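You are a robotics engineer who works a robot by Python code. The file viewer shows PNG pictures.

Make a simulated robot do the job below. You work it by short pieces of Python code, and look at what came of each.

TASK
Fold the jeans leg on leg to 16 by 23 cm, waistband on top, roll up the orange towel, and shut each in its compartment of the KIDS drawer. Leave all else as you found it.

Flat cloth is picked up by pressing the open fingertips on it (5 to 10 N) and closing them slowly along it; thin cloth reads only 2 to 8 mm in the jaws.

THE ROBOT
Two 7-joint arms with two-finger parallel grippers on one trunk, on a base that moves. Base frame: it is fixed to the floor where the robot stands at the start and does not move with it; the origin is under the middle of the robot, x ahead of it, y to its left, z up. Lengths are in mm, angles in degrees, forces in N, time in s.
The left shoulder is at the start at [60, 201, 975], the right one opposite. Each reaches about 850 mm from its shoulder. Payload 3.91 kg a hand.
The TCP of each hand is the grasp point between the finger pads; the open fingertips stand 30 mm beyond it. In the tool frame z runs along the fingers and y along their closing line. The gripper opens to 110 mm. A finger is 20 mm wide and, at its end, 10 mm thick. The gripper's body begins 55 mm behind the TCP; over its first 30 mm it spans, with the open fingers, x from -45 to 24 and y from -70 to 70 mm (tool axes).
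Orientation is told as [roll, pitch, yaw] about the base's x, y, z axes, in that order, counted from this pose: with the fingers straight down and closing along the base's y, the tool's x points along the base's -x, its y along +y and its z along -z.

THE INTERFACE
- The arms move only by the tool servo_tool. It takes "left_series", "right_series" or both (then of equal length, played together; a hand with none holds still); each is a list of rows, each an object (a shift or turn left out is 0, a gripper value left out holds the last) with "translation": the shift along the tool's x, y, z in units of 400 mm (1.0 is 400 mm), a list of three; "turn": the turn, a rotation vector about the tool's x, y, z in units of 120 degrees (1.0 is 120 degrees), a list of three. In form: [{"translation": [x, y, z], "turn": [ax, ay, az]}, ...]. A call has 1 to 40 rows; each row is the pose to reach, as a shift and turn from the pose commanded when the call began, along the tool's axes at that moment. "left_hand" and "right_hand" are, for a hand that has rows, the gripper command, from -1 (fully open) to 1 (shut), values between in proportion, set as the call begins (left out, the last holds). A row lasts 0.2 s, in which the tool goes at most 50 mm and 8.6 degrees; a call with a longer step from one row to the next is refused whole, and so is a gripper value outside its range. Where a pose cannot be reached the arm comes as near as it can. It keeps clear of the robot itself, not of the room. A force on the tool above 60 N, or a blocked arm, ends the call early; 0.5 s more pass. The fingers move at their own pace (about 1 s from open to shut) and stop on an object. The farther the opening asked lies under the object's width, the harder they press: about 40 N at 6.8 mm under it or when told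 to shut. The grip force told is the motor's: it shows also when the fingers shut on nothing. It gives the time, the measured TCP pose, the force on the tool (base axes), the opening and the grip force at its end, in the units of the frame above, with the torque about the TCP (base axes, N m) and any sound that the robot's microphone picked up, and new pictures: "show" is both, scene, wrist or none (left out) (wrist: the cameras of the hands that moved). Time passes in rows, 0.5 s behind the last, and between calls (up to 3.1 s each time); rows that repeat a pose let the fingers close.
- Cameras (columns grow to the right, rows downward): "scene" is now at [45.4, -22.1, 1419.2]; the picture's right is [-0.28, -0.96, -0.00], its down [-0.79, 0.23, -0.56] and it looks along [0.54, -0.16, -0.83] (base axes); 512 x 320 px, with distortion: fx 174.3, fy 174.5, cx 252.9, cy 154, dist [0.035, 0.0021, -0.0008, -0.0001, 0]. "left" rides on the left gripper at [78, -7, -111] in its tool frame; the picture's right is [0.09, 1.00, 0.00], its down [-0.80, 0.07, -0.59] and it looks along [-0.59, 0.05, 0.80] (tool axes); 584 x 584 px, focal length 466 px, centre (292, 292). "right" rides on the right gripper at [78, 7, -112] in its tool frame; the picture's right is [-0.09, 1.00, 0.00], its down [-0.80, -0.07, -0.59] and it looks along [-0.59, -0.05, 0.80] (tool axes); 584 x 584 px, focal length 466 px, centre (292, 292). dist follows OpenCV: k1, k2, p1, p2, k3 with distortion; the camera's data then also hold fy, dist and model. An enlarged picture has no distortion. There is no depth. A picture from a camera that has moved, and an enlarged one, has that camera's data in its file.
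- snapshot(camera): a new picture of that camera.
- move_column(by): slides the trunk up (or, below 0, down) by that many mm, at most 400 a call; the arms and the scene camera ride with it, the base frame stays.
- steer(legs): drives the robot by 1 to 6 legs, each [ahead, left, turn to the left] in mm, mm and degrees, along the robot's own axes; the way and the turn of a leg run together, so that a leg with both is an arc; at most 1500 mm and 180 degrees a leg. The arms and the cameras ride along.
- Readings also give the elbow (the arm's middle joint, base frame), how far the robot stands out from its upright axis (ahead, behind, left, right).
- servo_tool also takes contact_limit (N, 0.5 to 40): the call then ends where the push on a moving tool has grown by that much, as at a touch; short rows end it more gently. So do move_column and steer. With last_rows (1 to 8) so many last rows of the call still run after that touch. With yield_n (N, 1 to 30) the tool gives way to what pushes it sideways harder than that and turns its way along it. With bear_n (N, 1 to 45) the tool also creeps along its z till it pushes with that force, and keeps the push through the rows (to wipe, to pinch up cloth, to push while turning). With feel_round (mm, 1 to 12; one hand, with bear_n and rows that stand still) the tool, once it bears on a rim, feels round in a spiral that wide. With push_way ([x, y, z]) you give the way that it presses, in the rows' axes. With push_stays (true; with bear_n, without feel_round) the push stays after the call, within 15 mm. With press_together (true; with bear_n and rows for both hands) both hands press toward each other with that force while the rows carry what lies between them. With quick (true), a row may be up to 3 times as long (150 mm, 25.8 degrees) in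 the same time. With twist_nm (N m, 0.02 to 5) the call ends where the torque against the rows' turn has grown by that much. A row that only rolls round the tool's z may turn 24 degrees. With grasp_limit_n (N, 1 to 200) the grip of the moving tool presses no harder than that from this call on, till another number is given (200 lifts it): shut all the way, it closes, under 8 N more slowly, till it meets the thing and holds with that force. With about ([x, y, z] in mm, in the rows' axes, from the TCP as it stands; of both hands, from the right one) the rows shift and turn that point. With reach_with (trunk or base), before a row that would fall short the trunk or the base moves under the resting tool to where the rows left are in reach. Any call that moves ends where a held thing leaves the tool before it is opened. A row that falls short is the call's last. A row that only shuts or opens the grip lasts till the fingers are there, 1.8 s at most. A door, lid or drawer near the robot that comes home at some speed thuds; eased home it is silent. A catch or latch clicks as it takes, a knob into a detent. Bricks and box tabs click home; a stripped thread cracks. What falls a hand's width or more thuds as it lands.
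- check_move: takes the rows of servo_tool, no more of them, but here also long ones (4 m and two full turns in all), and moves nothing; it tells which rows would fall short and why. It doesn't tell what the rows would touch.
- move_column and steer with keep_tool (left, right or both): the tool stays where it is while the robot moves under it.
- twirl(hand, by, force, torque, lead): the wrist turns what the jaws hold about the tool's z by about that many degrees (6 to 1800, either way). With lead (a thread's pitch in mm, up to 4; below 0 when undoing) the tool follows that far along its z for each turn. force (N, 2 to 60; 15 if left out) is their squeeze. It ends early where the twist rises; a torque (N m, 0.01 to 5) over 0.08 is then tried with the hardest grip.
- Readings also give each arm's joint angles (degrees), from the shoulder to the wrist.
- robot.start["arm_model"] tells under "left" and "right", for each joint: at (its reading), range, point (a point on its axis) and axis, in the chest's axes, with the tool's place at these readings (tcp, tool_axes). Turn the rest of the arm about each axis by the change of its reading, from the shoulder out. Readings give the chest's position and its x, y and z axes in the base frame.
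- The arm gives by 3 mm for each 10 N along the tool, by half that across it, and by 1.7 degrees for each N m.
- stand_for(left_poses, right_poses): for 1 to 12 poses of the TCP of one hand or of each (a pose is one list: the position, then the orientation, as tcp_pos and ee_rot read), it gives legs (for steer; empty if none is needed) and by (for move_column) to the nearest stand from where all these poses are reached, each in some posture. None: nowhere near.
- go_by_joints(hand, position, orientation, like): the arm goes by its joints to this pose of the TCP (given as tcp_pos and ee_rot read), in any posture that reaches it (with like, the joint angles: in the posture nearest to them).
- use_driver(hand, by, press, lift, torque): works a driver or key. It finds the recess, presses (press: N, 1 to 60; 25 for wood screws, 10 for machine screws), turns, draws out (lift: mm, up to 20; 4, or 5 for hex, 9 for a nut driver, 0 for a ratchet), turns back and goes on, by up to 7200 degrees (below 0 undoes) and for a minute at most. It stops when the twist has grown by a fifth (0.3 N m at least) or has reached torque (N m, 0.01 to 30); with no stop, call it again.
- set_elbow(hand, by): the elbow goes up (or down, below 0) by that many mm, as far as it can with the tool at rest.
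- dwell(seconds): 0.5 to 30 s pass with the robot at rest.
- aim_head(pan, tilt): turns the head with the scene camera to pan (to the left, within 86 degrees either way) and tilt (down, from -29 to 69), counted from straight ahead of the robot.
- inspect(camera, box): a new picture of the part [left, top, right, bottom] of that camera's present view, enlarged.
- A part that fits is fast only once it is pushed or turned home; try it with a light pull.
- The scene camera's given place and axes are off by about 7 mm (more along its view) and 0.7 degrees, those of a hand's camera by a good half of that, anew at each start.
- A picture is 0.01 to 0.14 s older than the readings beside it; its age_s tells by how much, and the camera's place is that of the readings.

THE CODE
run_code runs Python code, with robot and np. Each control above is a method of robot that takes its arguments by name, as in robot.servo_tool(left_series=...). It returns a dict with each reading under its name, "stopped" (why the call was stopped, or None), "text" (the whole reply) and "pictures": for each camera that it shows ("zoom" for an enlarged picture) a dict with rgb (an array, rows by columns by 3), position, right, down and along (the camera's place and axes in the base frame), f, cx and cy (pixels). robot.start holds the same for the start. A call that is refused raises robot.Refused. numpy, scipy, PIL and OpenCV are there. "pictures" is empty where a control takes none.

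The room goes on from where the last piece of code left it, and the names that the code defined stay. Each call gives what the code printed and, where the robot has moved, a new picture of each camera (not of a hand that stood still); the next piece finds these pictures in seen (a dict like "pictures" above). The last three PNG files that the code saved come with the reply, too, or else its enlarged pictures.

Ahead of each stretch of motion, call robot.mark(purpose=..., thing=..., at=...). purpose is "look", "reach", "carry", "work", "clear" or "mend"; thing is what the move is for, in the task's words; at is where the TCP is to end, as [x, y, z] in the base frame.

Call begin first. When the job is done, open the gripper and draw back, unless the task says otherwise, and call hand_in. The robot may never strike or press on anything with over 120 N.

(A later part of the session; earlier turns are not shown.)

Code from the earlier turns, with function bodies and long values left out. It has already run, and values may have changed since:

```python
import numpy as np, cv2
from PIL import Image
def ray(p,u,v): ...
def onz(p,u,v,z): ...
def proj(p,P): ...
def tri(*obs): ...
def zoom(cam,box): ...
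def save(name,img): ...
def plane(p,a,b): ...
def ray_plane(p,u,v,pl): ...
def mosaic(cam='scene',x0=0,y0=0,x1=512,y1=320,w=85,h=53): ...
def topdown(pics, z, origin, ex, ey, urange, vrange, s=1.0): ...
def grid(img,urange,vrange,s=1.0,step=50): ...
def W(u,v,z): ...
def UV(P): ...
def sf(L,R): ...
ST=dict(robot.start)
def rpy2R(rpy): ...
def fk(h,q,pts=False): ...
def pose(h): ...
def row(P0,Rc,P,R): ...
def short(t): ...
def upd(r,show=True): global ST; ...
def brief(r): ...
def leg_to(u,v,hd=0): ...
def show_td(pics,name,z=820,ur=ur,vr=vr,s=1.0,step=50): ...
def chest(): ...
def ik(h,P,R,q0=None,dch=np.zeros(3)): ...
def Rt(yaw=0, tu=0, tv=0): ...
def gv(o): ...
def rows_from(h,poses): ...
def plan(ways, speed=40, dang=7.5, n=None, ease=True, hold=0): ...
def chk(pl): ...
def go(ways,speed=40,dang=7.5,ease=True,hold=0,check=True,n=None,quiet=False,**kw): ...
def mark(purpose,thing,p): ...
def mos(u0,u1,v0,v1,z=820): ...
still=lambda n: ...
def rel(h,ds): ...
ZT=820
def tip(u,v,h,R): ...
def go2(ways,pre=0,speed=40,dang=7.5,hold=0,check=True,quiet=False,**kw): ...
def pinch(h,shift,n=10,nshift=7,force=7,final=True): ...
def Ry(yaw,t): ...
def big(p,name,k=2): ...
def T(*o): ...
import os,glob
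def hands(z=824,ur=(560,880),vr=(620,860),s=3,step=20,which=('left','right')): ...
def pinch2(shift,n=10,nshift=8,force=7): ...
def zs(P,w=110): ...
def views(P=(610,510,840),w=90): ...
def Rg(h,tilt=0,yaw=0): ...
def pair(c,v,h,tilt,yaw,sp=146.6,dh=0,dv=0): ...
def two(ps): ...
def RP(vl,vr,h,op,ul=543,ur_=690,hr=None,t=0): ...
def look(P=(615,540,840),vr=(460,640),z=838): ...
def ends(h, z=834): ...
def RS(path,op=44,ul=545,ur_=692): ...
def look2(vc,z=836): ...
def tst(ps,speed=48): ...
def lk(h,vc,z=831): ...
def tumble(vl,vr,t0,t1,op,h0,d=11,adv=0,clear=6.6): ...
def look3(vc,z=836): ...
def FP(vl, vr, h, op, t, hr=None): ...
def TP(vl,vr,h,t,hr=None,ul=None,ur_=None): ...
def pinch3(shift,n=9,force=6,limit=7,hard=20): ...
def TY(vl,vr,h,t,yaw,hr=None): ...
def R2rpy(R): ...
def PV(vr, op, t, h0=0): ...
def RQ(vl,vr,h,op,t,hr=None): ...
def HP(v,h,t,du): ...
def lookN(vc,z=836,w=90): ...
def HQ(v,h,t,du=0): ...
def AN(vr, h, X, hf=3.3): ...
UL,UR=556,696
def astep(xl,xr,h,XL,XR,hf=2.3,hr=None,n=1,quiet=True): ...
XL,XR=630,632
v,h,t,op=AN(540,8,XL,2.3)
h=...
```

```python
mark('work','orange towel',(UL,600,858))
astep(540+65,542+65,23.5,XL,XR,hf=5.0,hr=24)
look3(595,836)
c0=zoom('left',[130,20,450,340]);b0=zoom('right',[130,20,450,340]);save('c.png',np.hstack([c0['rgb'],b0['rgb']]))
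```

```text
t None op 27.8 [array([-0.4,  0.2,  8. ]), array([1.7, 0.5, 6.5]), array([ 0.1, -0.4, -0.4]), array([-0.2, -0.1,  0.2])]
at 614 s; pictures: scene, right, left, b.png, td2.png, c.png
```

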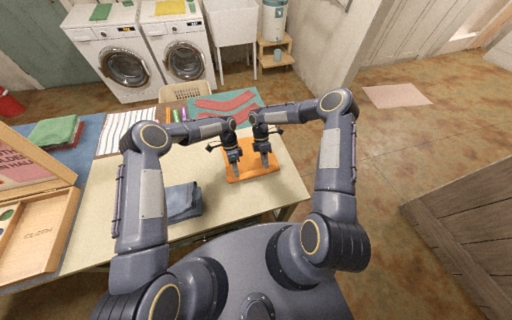

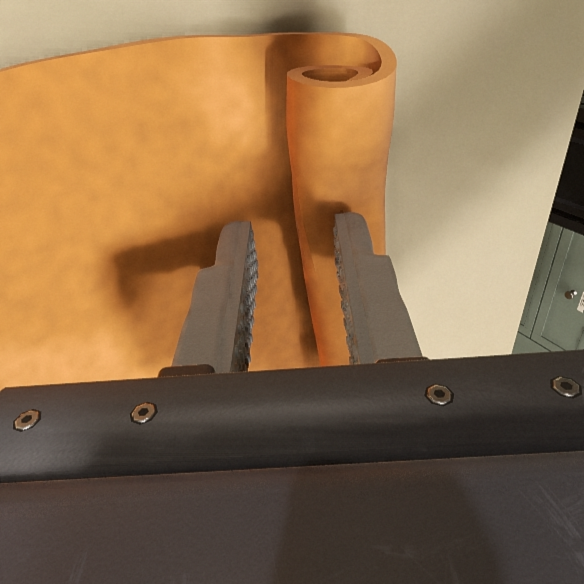

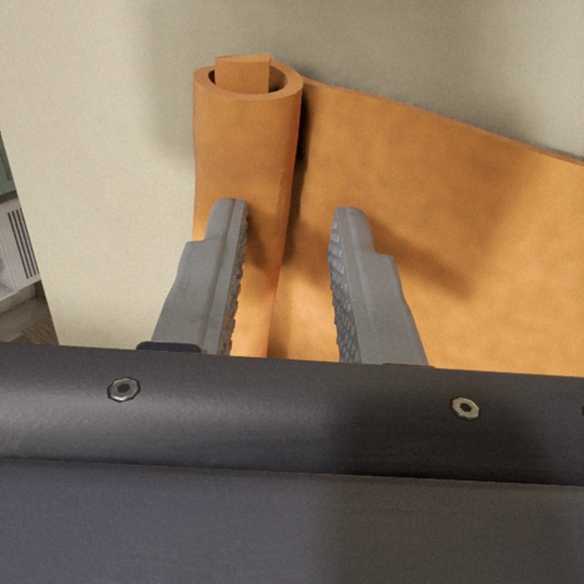

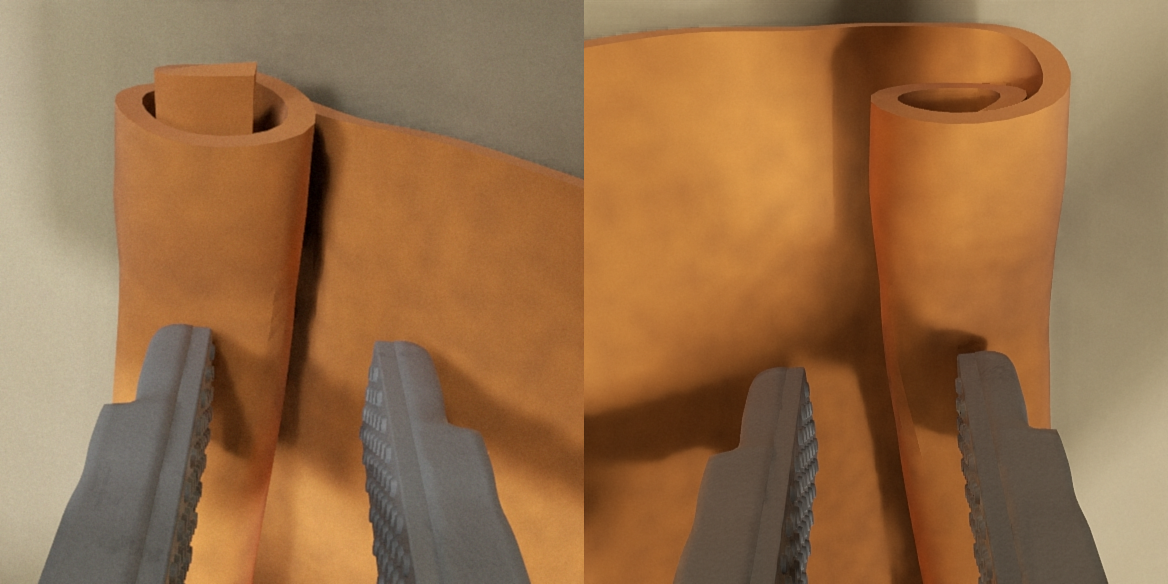

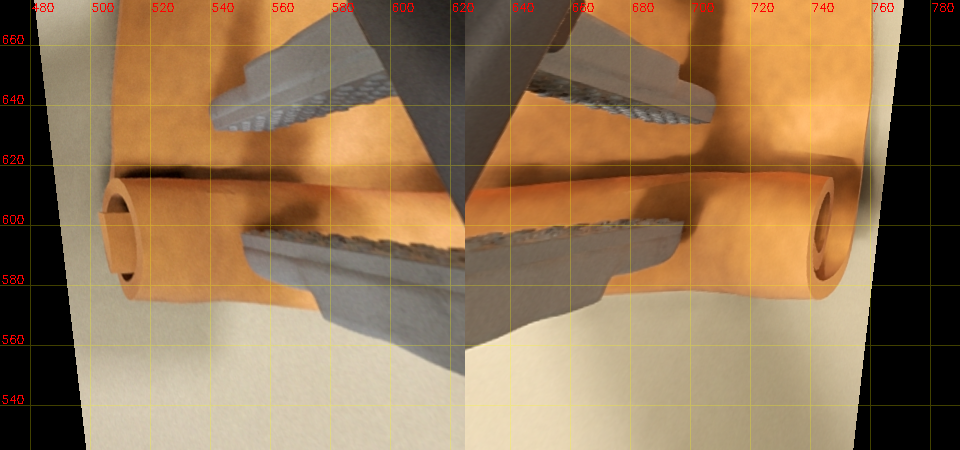

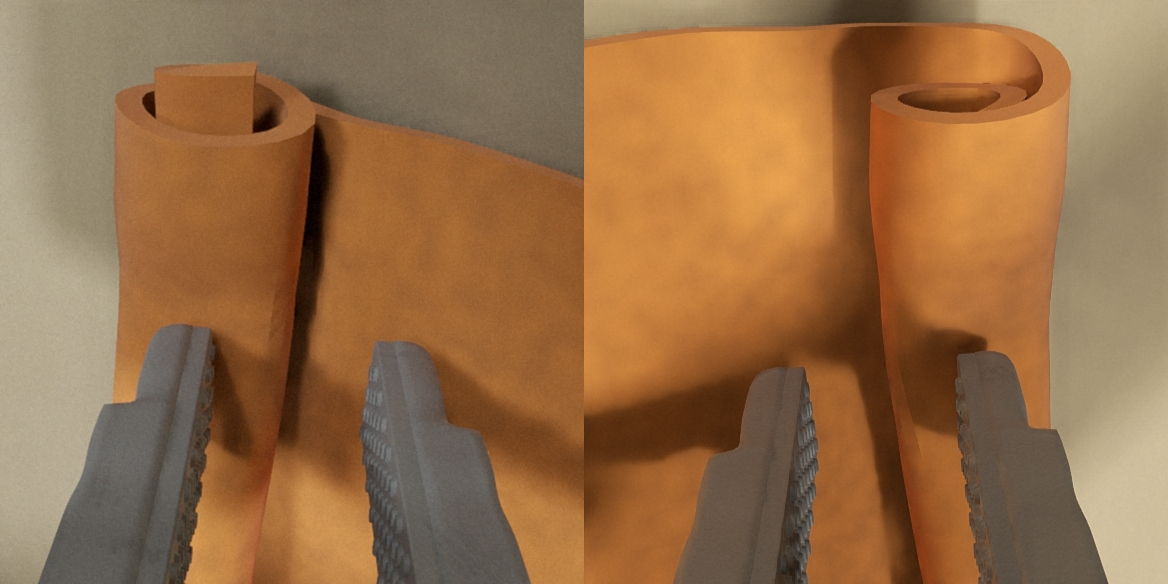

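```python
def ctr(h):
    P,R=pose(h);c=UV(P+30*R[:,2]);z=UV(R[:,2]);return c[1],c[2]-ZT,np.degrees(np.arctan2(z[1],-z[2]))
def reset(back,vr_l,vr_r,hh,op=92,drag=True):
    if back:
        mark('work','orange towel',(UL,UV(ST['left_tcp_pos'])[1]-back,860))
        ds=[(0,-back*f,0) for f in (0.15,0.45,0.8,1.0)]
        upd(robot.servo_tool(left_series=rel('left',ds),right_series=rel('right',ds)),show=False)
    (vl,hl,tl),(vr,hr,tr)=ctr('left'),ctr('right')
    mark('reach','orange towel',(UL,vr_l+op/2,ZT+hh+30))
    go(two([(tip(UL,vl+2,hh-2,Rg('left',tl+6)),tip(UR,vr+2,hh-2,Rg('right',tr+6)))]),speed=12,quiet=True,ease=False)
    go(two([TP(vr_l+op/2,vr_r+op/2,hh,-3.5)]),speed=12,dang=8,left_hand=gv(op),right_hand=gv(op))
reset(45,532,534,35)
look3(565,835);print()
```

```text
rows 2 every row is in reach
rows 4 every row is in reach
t=617.5 stopped=None
 L uvz=[555.6 580.1 884.9] rpy=[ -3.6  -0.3 -89.9] F=[ 0.1 -0.   0. ] M=[0.02, 0.01, 0.01] open=91.9 grip=0.1 q=[-21  58  16  99 -41  47 -23]
 R uvz=[696.4 581.9 885.1] rpy=[ 3.4  0.1 89.6] F=[-0.2 -0.2  0.3] M=[-0.01, -0.02, 0.01] open=92.2 grip=0.1 q=[ 24  44  32 116 -61  49 -37]
 base uv=[509.6 186.1] hd=-0.0 chest z=1106
at 618 s; pictures: scene, right, left, a.png, b.png, td2.png
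```

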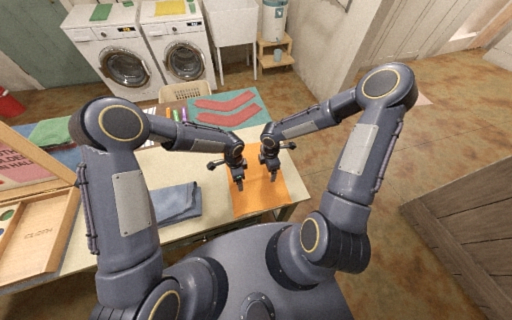

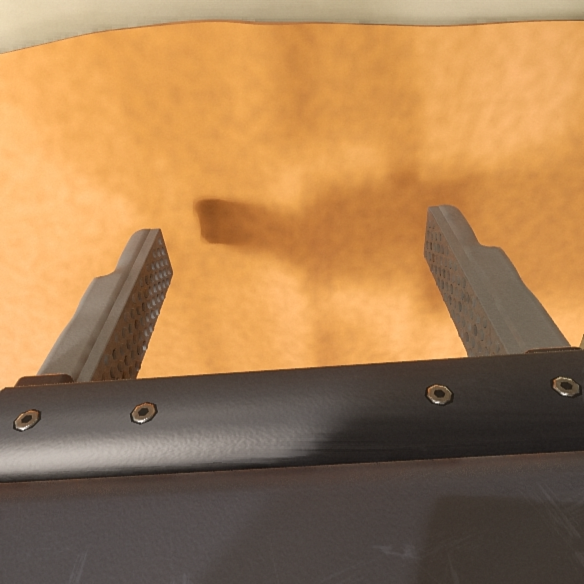

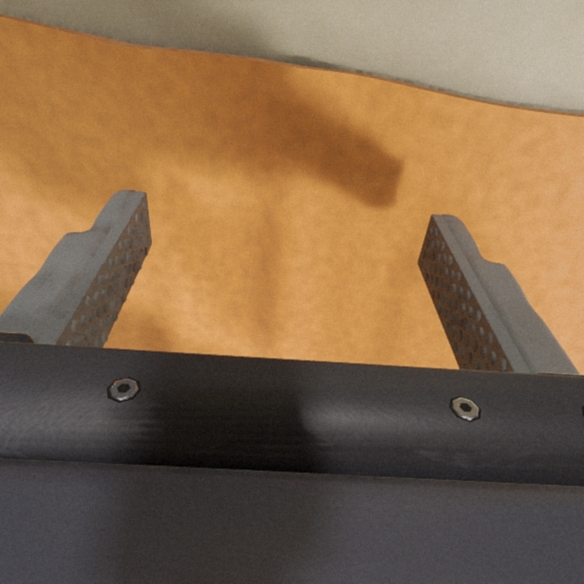

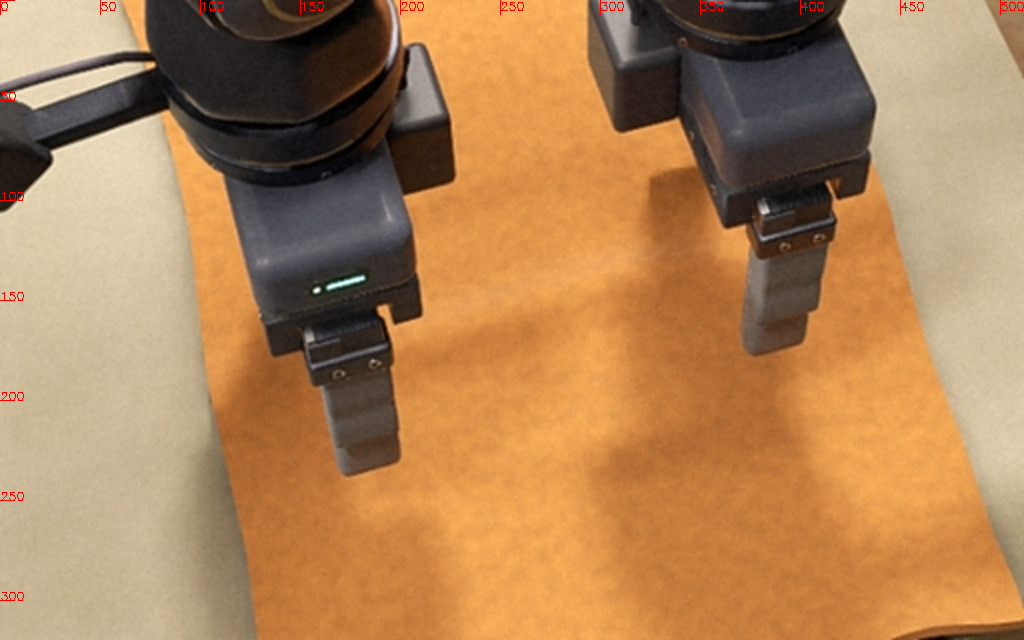

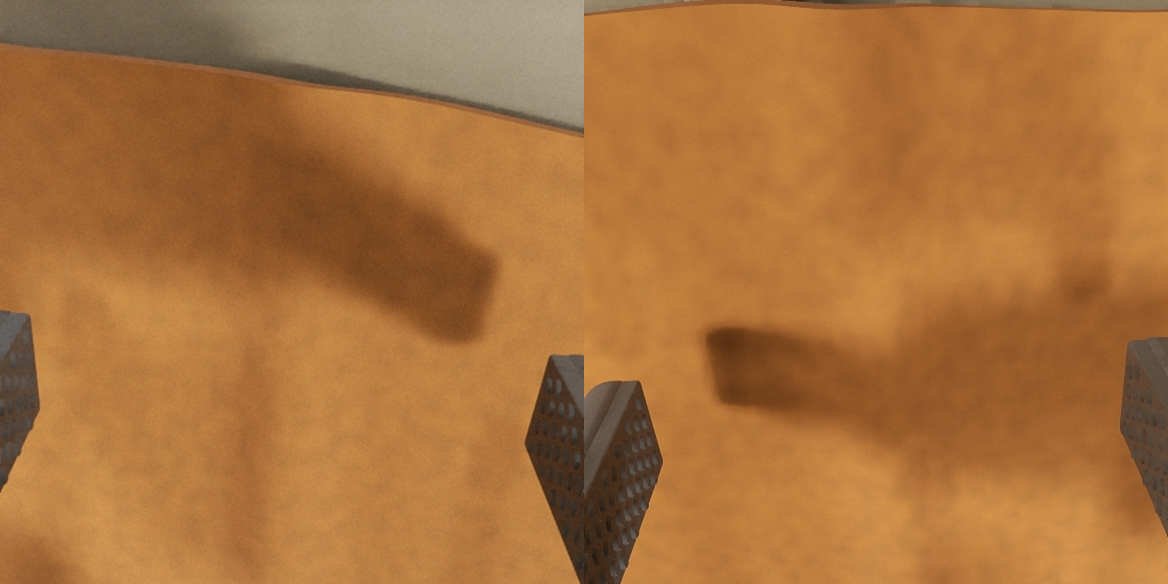

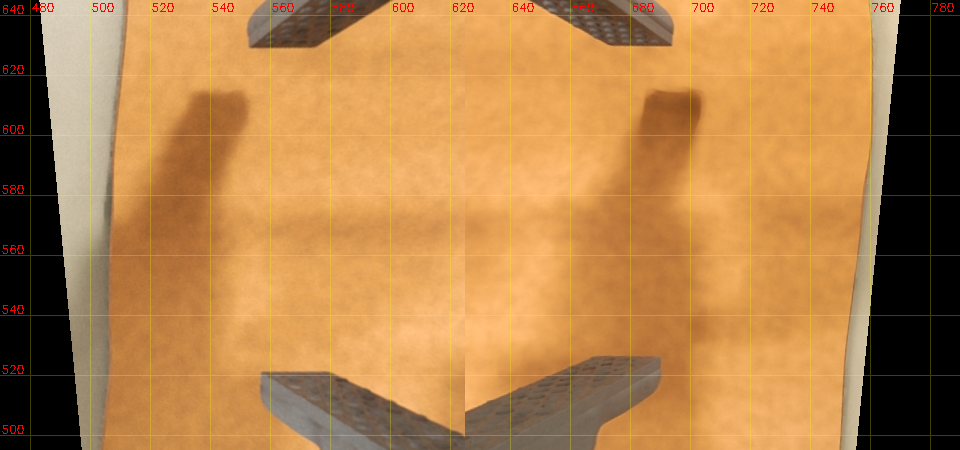

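```python
a=zs((625,620,825),190);big(a,'a.png')
show_td([a],'td1.png',z=824,ur=(460,800),vr=(400,830),s=2.5,step=20)
```

```text
at 618 s; pictures: a.png, td1.png
```

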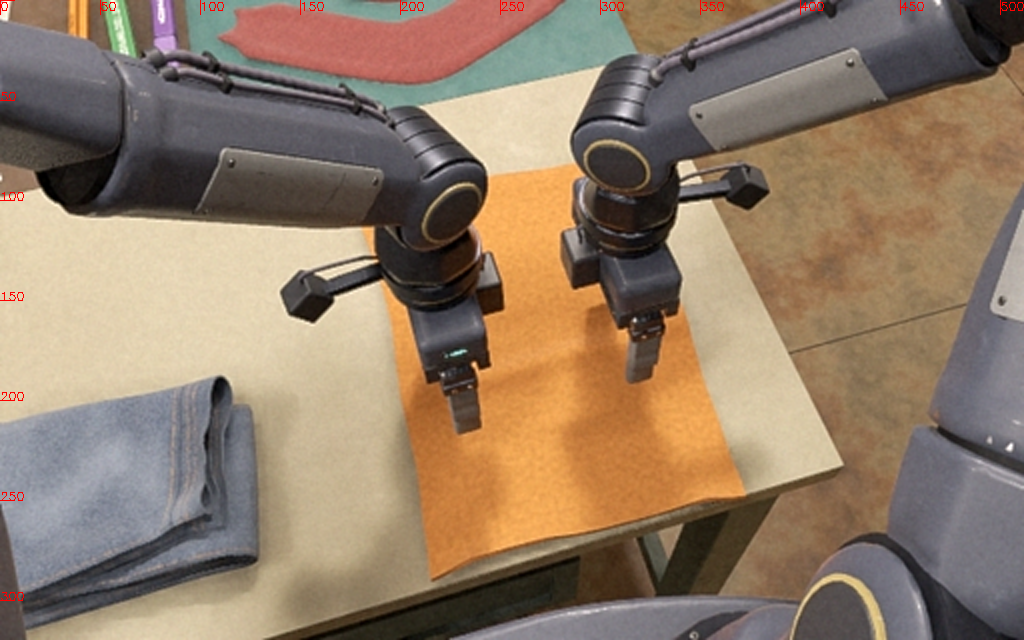

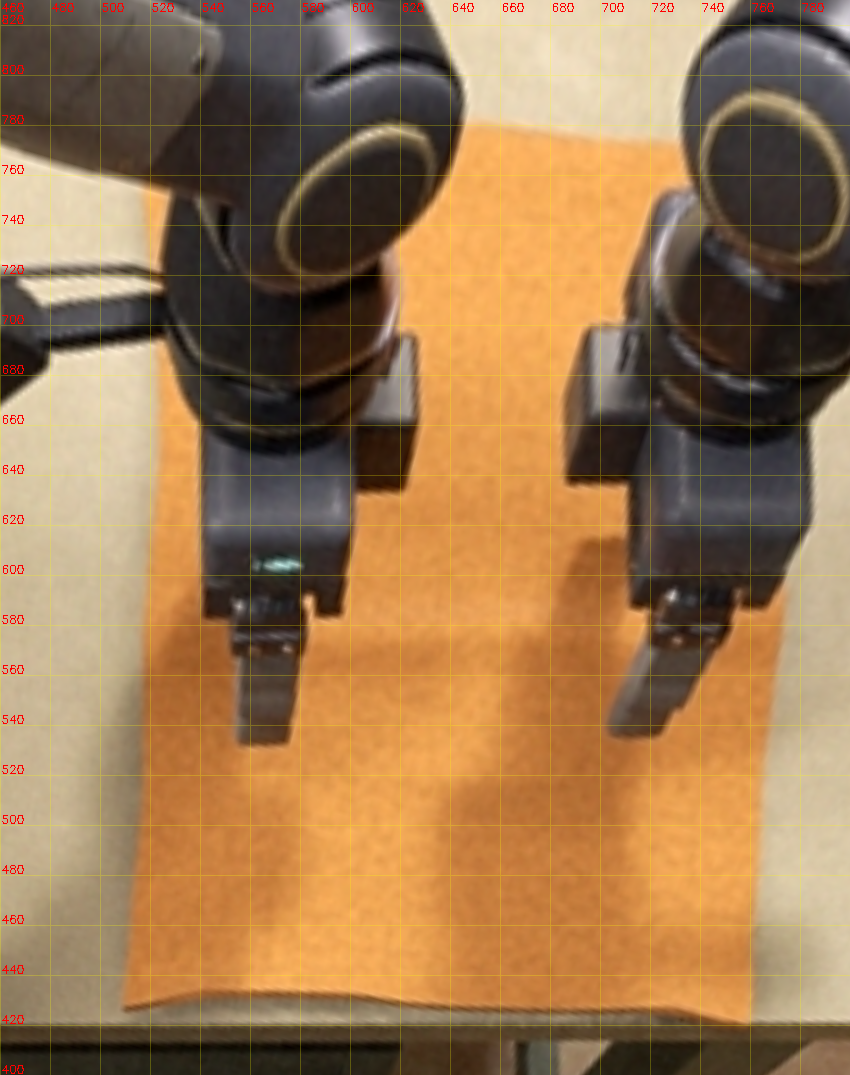

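```python
UL,UR=557,707
mark('mend','orange towel',(UL,766,878))
go(two([TP(680,680,38,-3,ul=556,ur_=702),TP(765,757,26,-2.8)]),speed=34,left_hand=gv(50),right_hand=gv(50))
H=hands(z=824,ur=(470,800),vr=(710,830),s=3)
l=np.array(Image.open('td2.png'));rr=np.array(Image.open('td3.png'));save('td2.png',np.hstack([l[:,:490],rr[:,490:]]));os.remove('td3.png')
```

```text
rows 7 every row is in reach
t=619.6 stopped=None
 L uvz=[558.3 766.7 876.5] rpy=[ -2.7   0.3 -90.2] F=[-0.1  0.1 -0.1] M=[-0.01, 0.02, 0.02] open=50.2 grip=0.1 q=[-16  77  17  52 -38  68 -49]
 R uvz=[706.5 758.1 876. ] rpy=[ 2.9  0.1 90.1] F=[ 0.3 -0.1  0.2] M=[0.03, 0.0, 0.01] open=49.9 grip=0.0 q=[ 18  62  32  74 -55  66 -59]
 base uv=[509.6 186.1] hd=-0.0 chest z=1105
at 620 s; pictures: scene, right, left, td2.png
```

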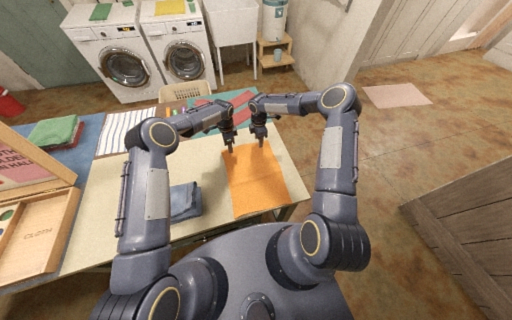

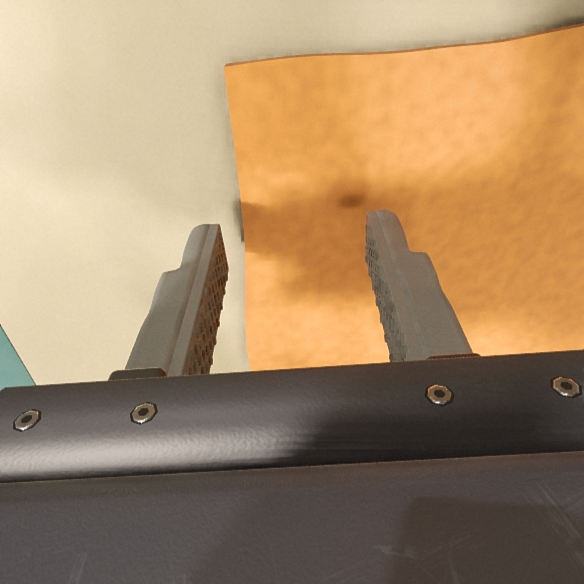

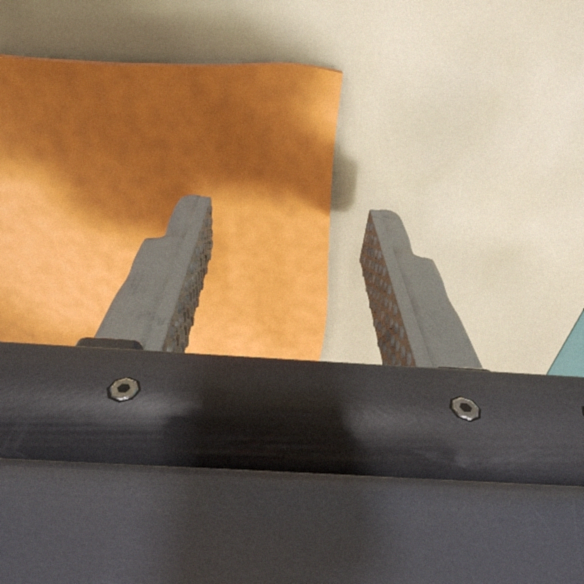

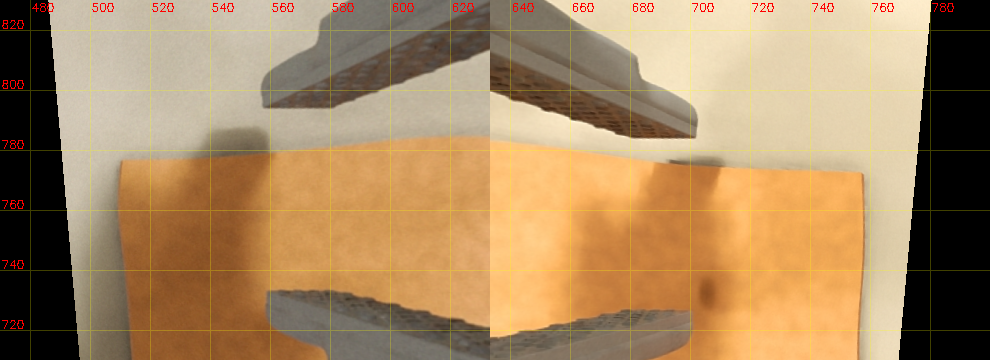

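```python
UL,UR=561,707
mark('mend','orange towel',(UL,759,855))
go(two([TP(757.5,753.5,5.2,-2.8)]),speed=11,quiet=True)
r=upd(robot.servo_tool(left_series=still(3),right_series=still(3),bear_n=7),show=False)
ds=[(0,-8*(i+1)/12,0) for i in range(12)]
r=upd(robot.servo_tool(left_series=rel('left',ds),right_series=rel('right',ds),left_hand=1,right_hand=1,bear_n=7,grasp_limit_n=7))
r=upd(robot.servo_tool(left_series=still(2),right_series=still(2),left_hand=1,right_hand=1,bear_n=5,grasp_limit_n=200))
c=zoom('left',[130,20,450,340]);b=zoom('right',[130,20,450,340]);save('b.png',np.hstack([c['rgb'],b['rgb']]))
a=zs((630,735,830),90);big(a,'a.png')
```

```text
rows 4 every row is in reach
t=627.5 stopped=None
 L uvz=[561.  752.3 852.4] rpy=[ -2.7  -0.2 -89.8] F=[0.  2.  7.5] M=[0.05, 0.05, 0.0] open=9.0 grip=15.2 q=[-16  77  16  56 -38  64 -46]
 R uvz=[705.8 748.9 852.6] rpy=[ 2.6 -0.4 90.1] F=[-0.1  1.5  6.4] M=[0.02, -0.02, 0.0] open=6.4 grip=8.7 q=[ 19  63  31  76 -56  62 -58]
 base uv=[509.6 186.1] hd=-0.0 chest z=1105
t=628.5 stopped=None
 L uvz=[561.1 751.2 852.7] rpy=[ -2.6  -0.4 -89.8] F=[1.  0.4 5.3] M=[0.01, 0.05, 0.01] open=5.2 grip=28.7 q=[-16  77  16  57 -38  63 -46]
 R uvz=[705.8 747.5 852.8] rpy=[ 2.6 -0.3 90. ] F=[-1.2 -0.4  5. ] M=[-0.02, 0.03, -0.03] open=4.9 grip=40.2 q=[ 19  63  31  76 -56  62 -57]
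 base uv=[509.5 186. ] hd=-0.1 chest z=1105
at 629 s; pictures: scene, right, left, b.png, a.png
```

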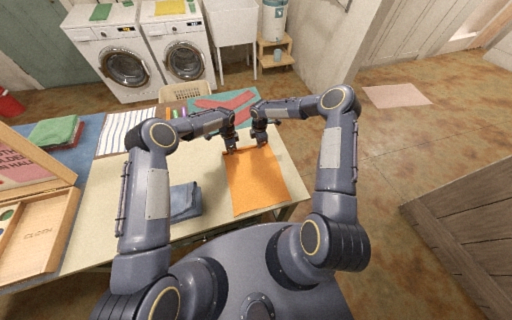

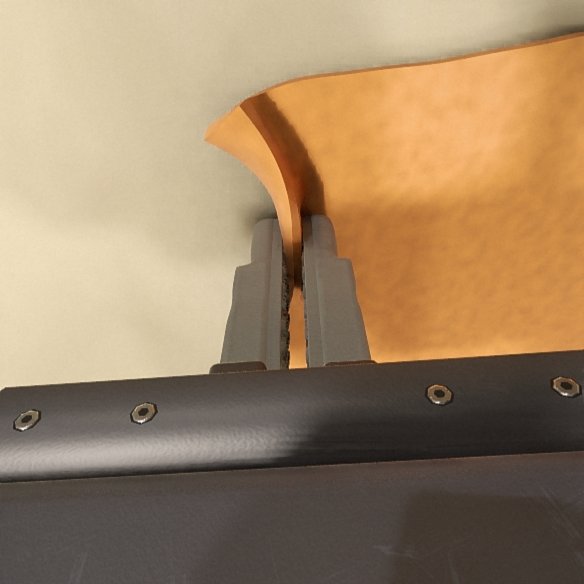

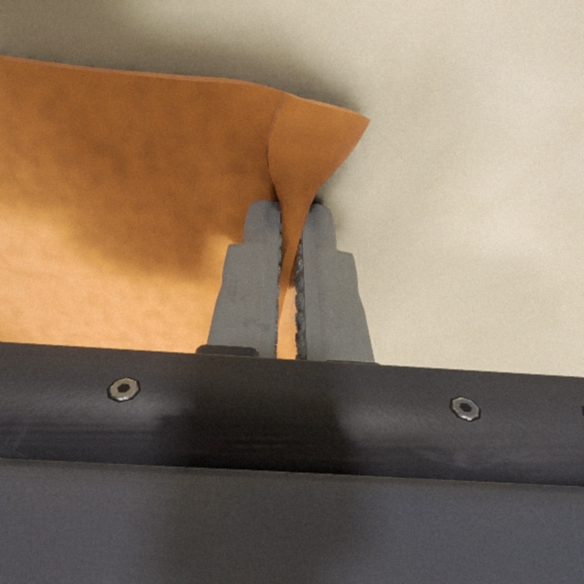

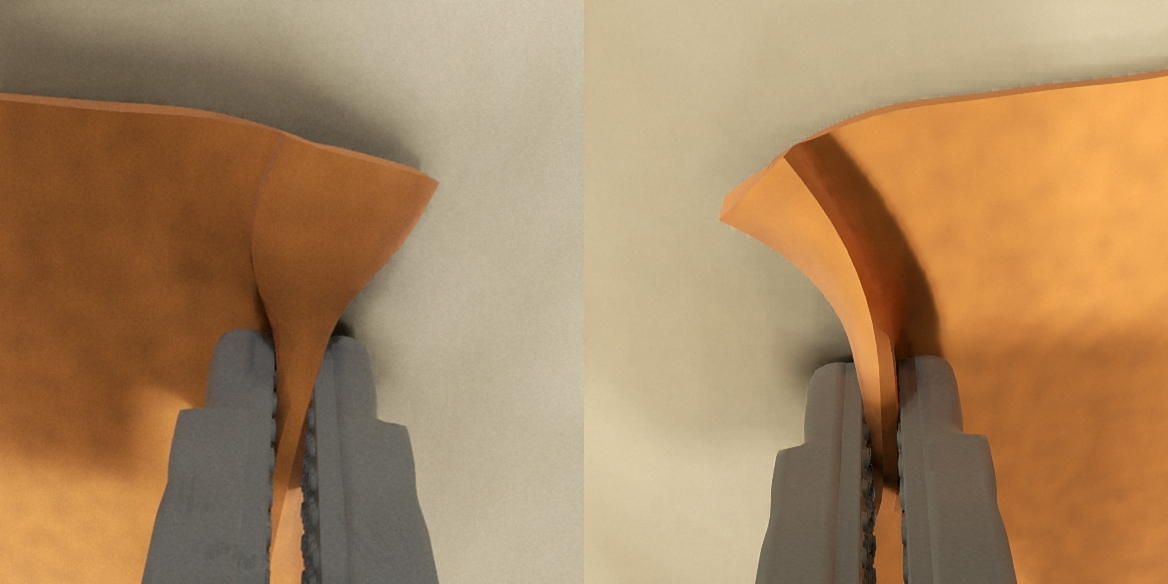

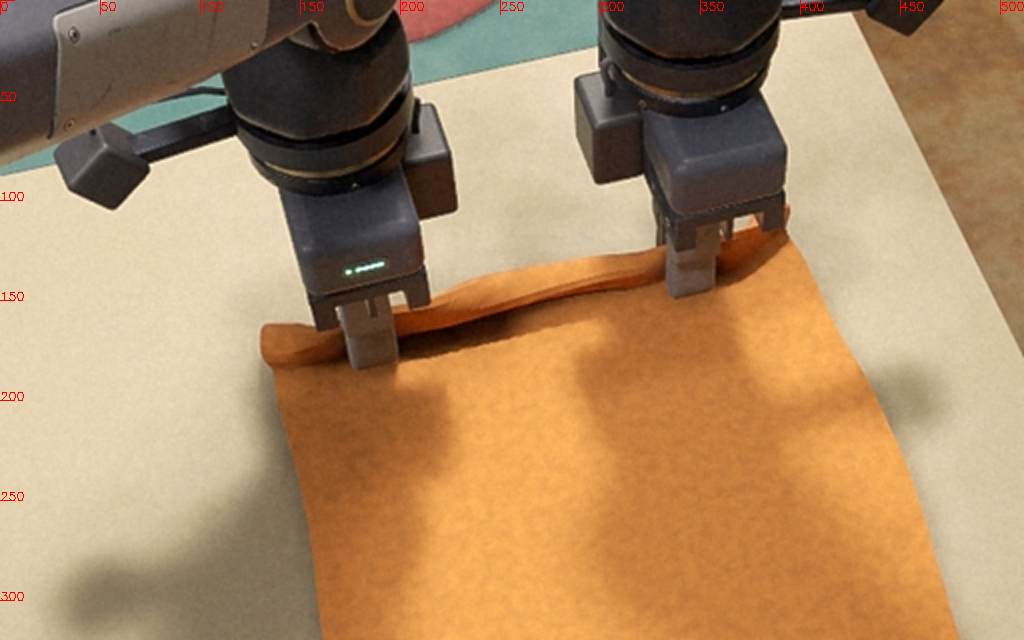

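```python
ps=[pair(633,745,50,0,-1,145),pair(630,785,200,10,0,145),pair(627,862,366,25,0,145)]
mark('mend','orange towel',ps[-1][1])
r=go(two(ps),speed=34,hold=3,quiet=True)
a=zs((626,860,1000),170);big(a,'c.png')
ps=[pair(627,*x,0,145) for x in [(878,330,24),(847,293,20),(785,251,18),(655,136,14),(552,45,8),(518,14,0),(517,8,-3)]]
mark('work','orange towel',ps[-1][1])
r=go(two(ps),speed=32,hold=1,quiet=True)
ps=[pair(627,525,8,-3,0,145)]
r=go2(two(ps),pre=1,speed=5,hold=2,left_hand=gv(21),right_hand=gv(21))
A,C,B=look3(535,z=832)
```

```text
rows 16 every row is in reach
rows 19 every row is in reach
rows 6 every row is in reach
t=645.0 stopped=None
 L uvz=[554.1 526.5 857.6] rpy=[ -2.9  -0.1 -89.8] F=[ 0.3 -0.4 -0.3] M=[0.05, -0.02, 0.0] open=20.9 grip=0.1 q=[-26  59  13 108 -46  37 -12]
 R uvz=[698.7 526.5 857.5] rpy=[ 3.3  0.1 89.9] F=[ 0.2 -0.2  0.2] M=[0.01, -0.01, 0.02] open=21.5 grip=0.1 q=[ 22  43  25 126 -70  40 -26]
 base uv=[509.6 186.1] hd=-0.0 chest z=1105
at 645 s; pictures: scene, right, left, a.png, b.png, td2.png
```

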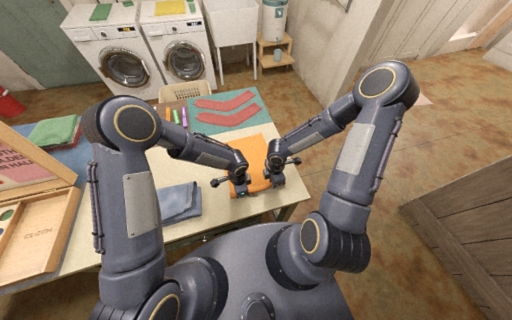

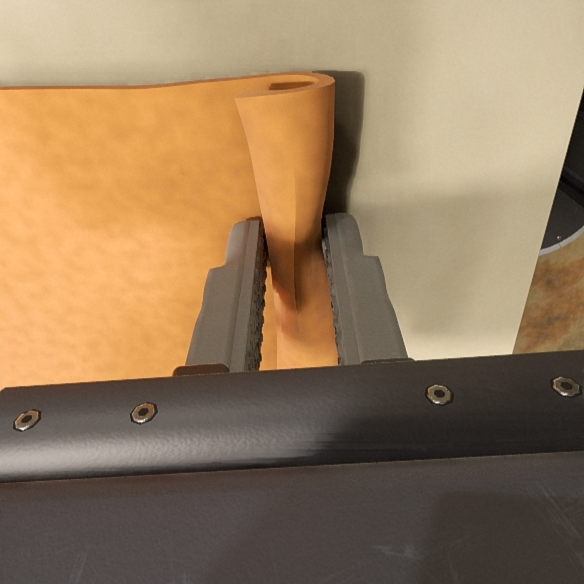

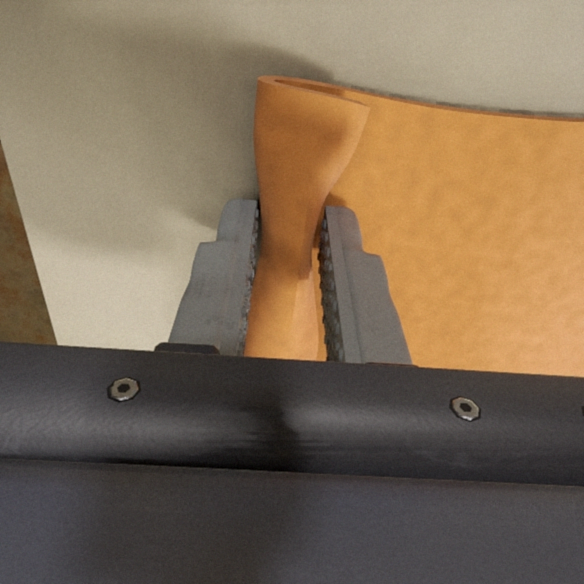

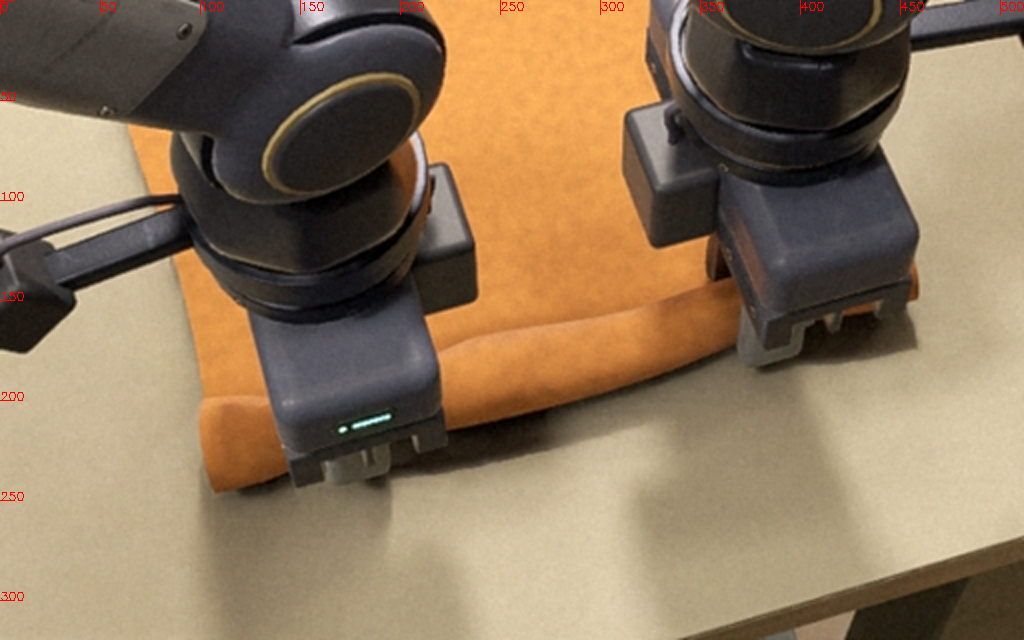

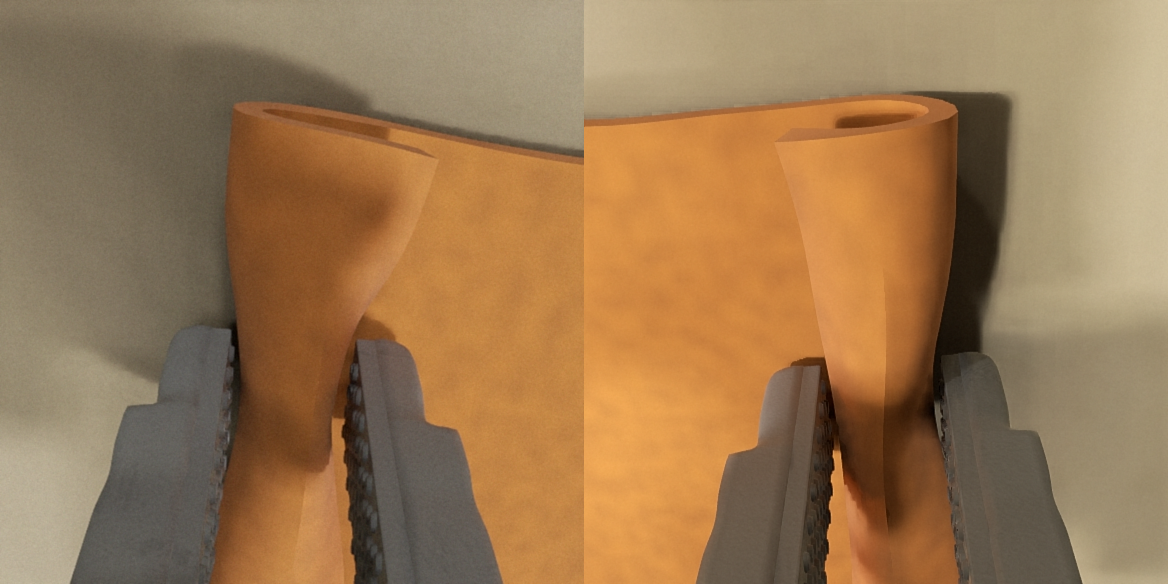

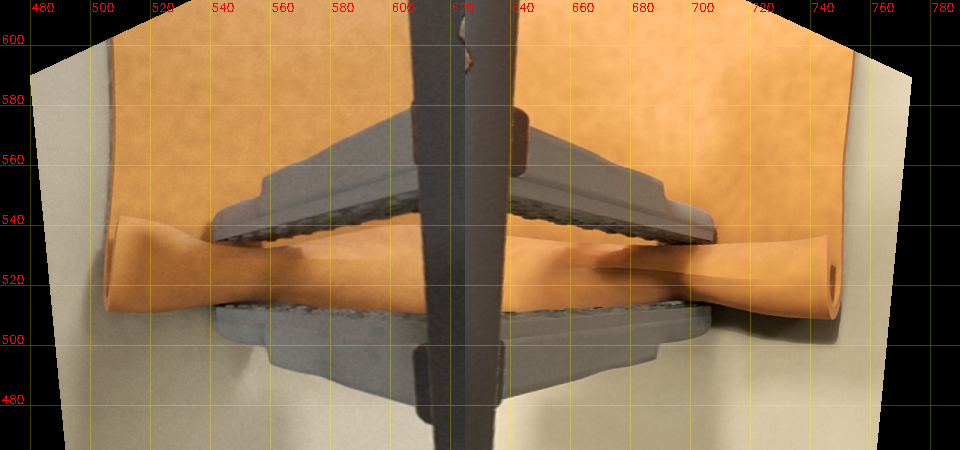

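```python
V0=515; UL,UR=554,698.7
mark('work','orange towel',(UL,V0+57+18,868))
ps=[RP(V0+d,V0+d,h,36,UL,UR) for d,h in [(0,10),(4,14),(11,17),(21,18)]]
go(two(ps),speed=6,left_hand=gv(36),right_hand=gv(36),quiet=True)
ps=[RP(V0+d,V0+d,h,36,UL,UR) for d,h in [(31,18),(39,17.7),(48,17.5),(56,17.7)]]
go(two(ps),speed=6)
look3(560,832);print()
```

```text
rows 7 every row is in reach
rows 7 every row is in reach
t=648.6 stopped=None
 L uvz=[553.9 589.5 867.7] rpy=[ -0.2   0.  -90.2] F=[ 0.1 -0.3 -0.2] M=[0.03, 0.0, 0.01] open=36.0 grip=0.1 q=[-22  60  14  99 -45  43 -20]
 R uvz=[698.3 588.9 867.6] rpy=[ 0.2  0.2 89.8] F=[-0.1 -0.2  0. ] M=[-0.01, -0.03, 0.01] open=36.5 grip=0.0 q=[ 21  45  27 116 -66  44 -34]
 base uv=[509.6 186.1] hd=-0.0 chest z=1105
at 649 s; pictures: scene, right, left, a.png, b.png, td2.png
```

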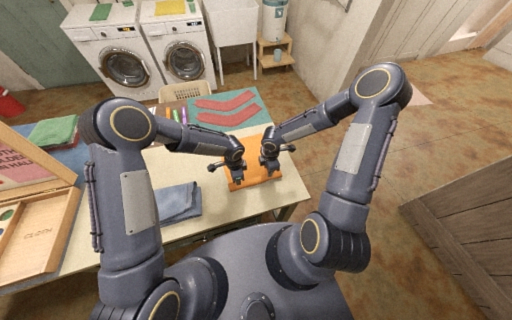

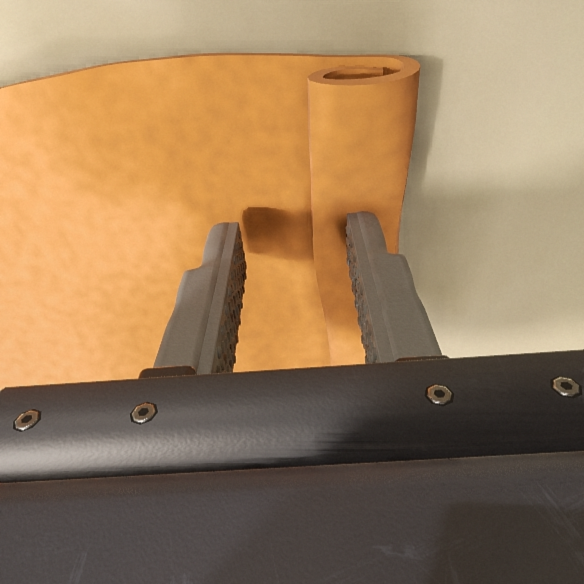

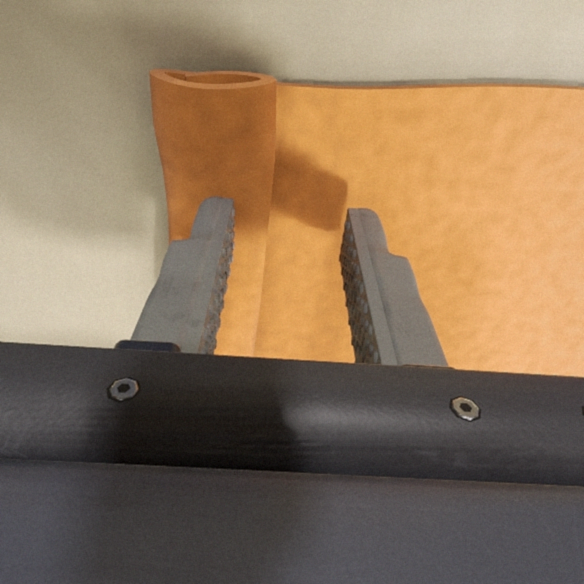

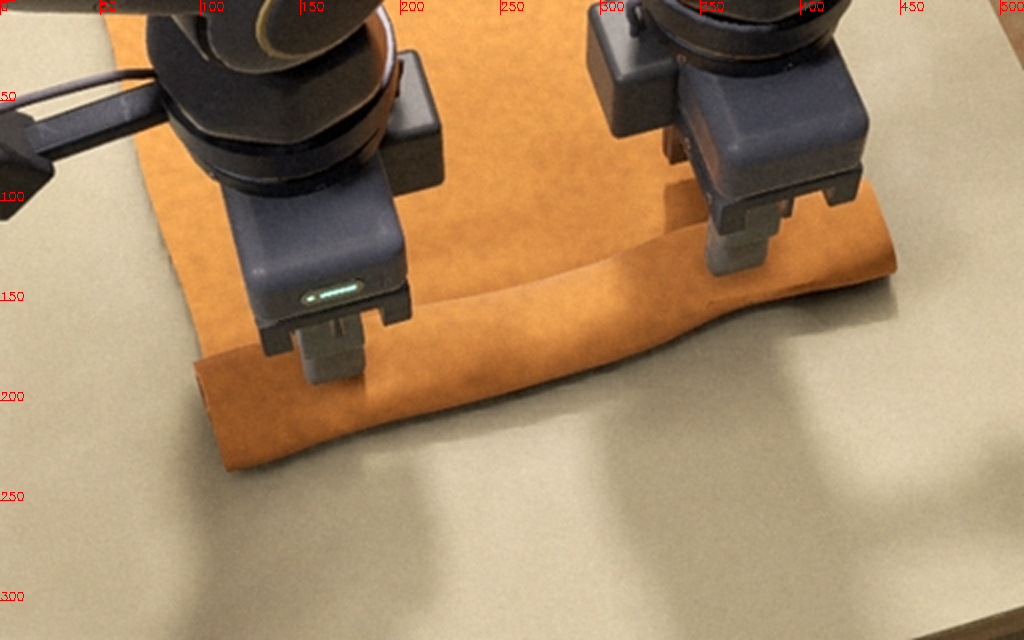

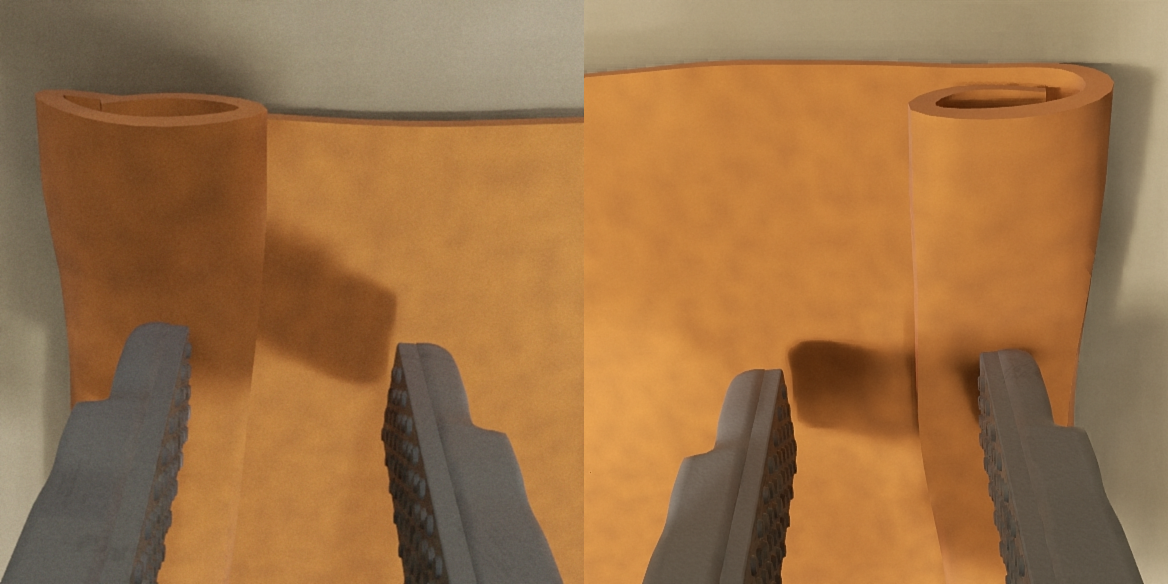

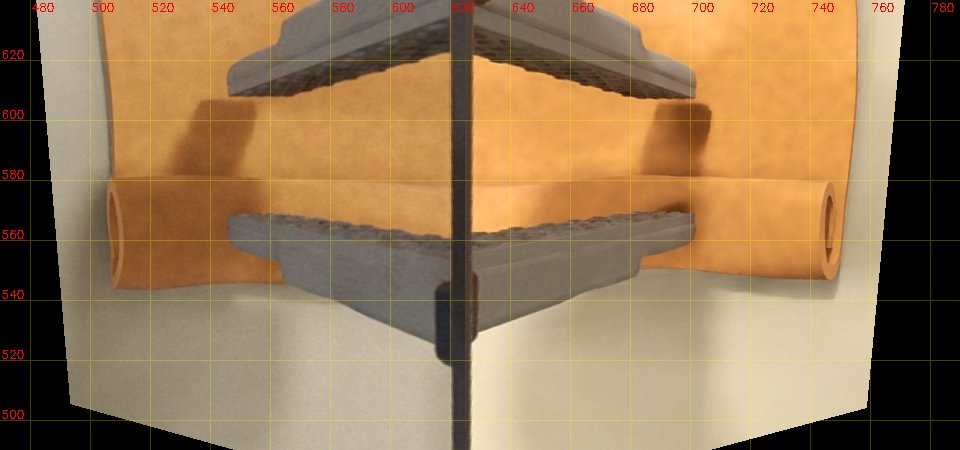

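```python
UL,UR=563,690
mark('reach','orange towel',(UR,588,880))
go({'right':[tip(697,590,30,Rg('right',0)),tip(692,588,33,Rg('right',-3))]},speed=10,quiet=True,ease=False)
go({'right':[tip(UR,588,28,Rg('right',-3))]},speed=3,right_hand=gv(90))
lk('right',580,832)
```

```text
rows 2 every row is in reach
rows 3 every row is in reach
t=650.5 stopped=None
 L uvz=[553.7 589.5 867.7] rpy=[ -0.2   0.1 -90.2] F=[ 0.3 -0.  -0.3] M=[0.04, 0.04, 0.01] open=36.0 grip=0.0 q=[-22  60  14  99 -46  43 -20]
 R uvz=[689.2 590.1 877.5] rpy=[ 3.   0.  90.1] F=[ 0.2 -0.1  0. ] M=[0.02, 0.0, 0.01] open=89.6 grip=0.1 q=[ 21  45  29 114 -60  48 -37]
 base uv=[509.6 186.1] hd=-0.0 chest z=1105
at 651 s; pictures: scene, right, td2.png, a.png
```

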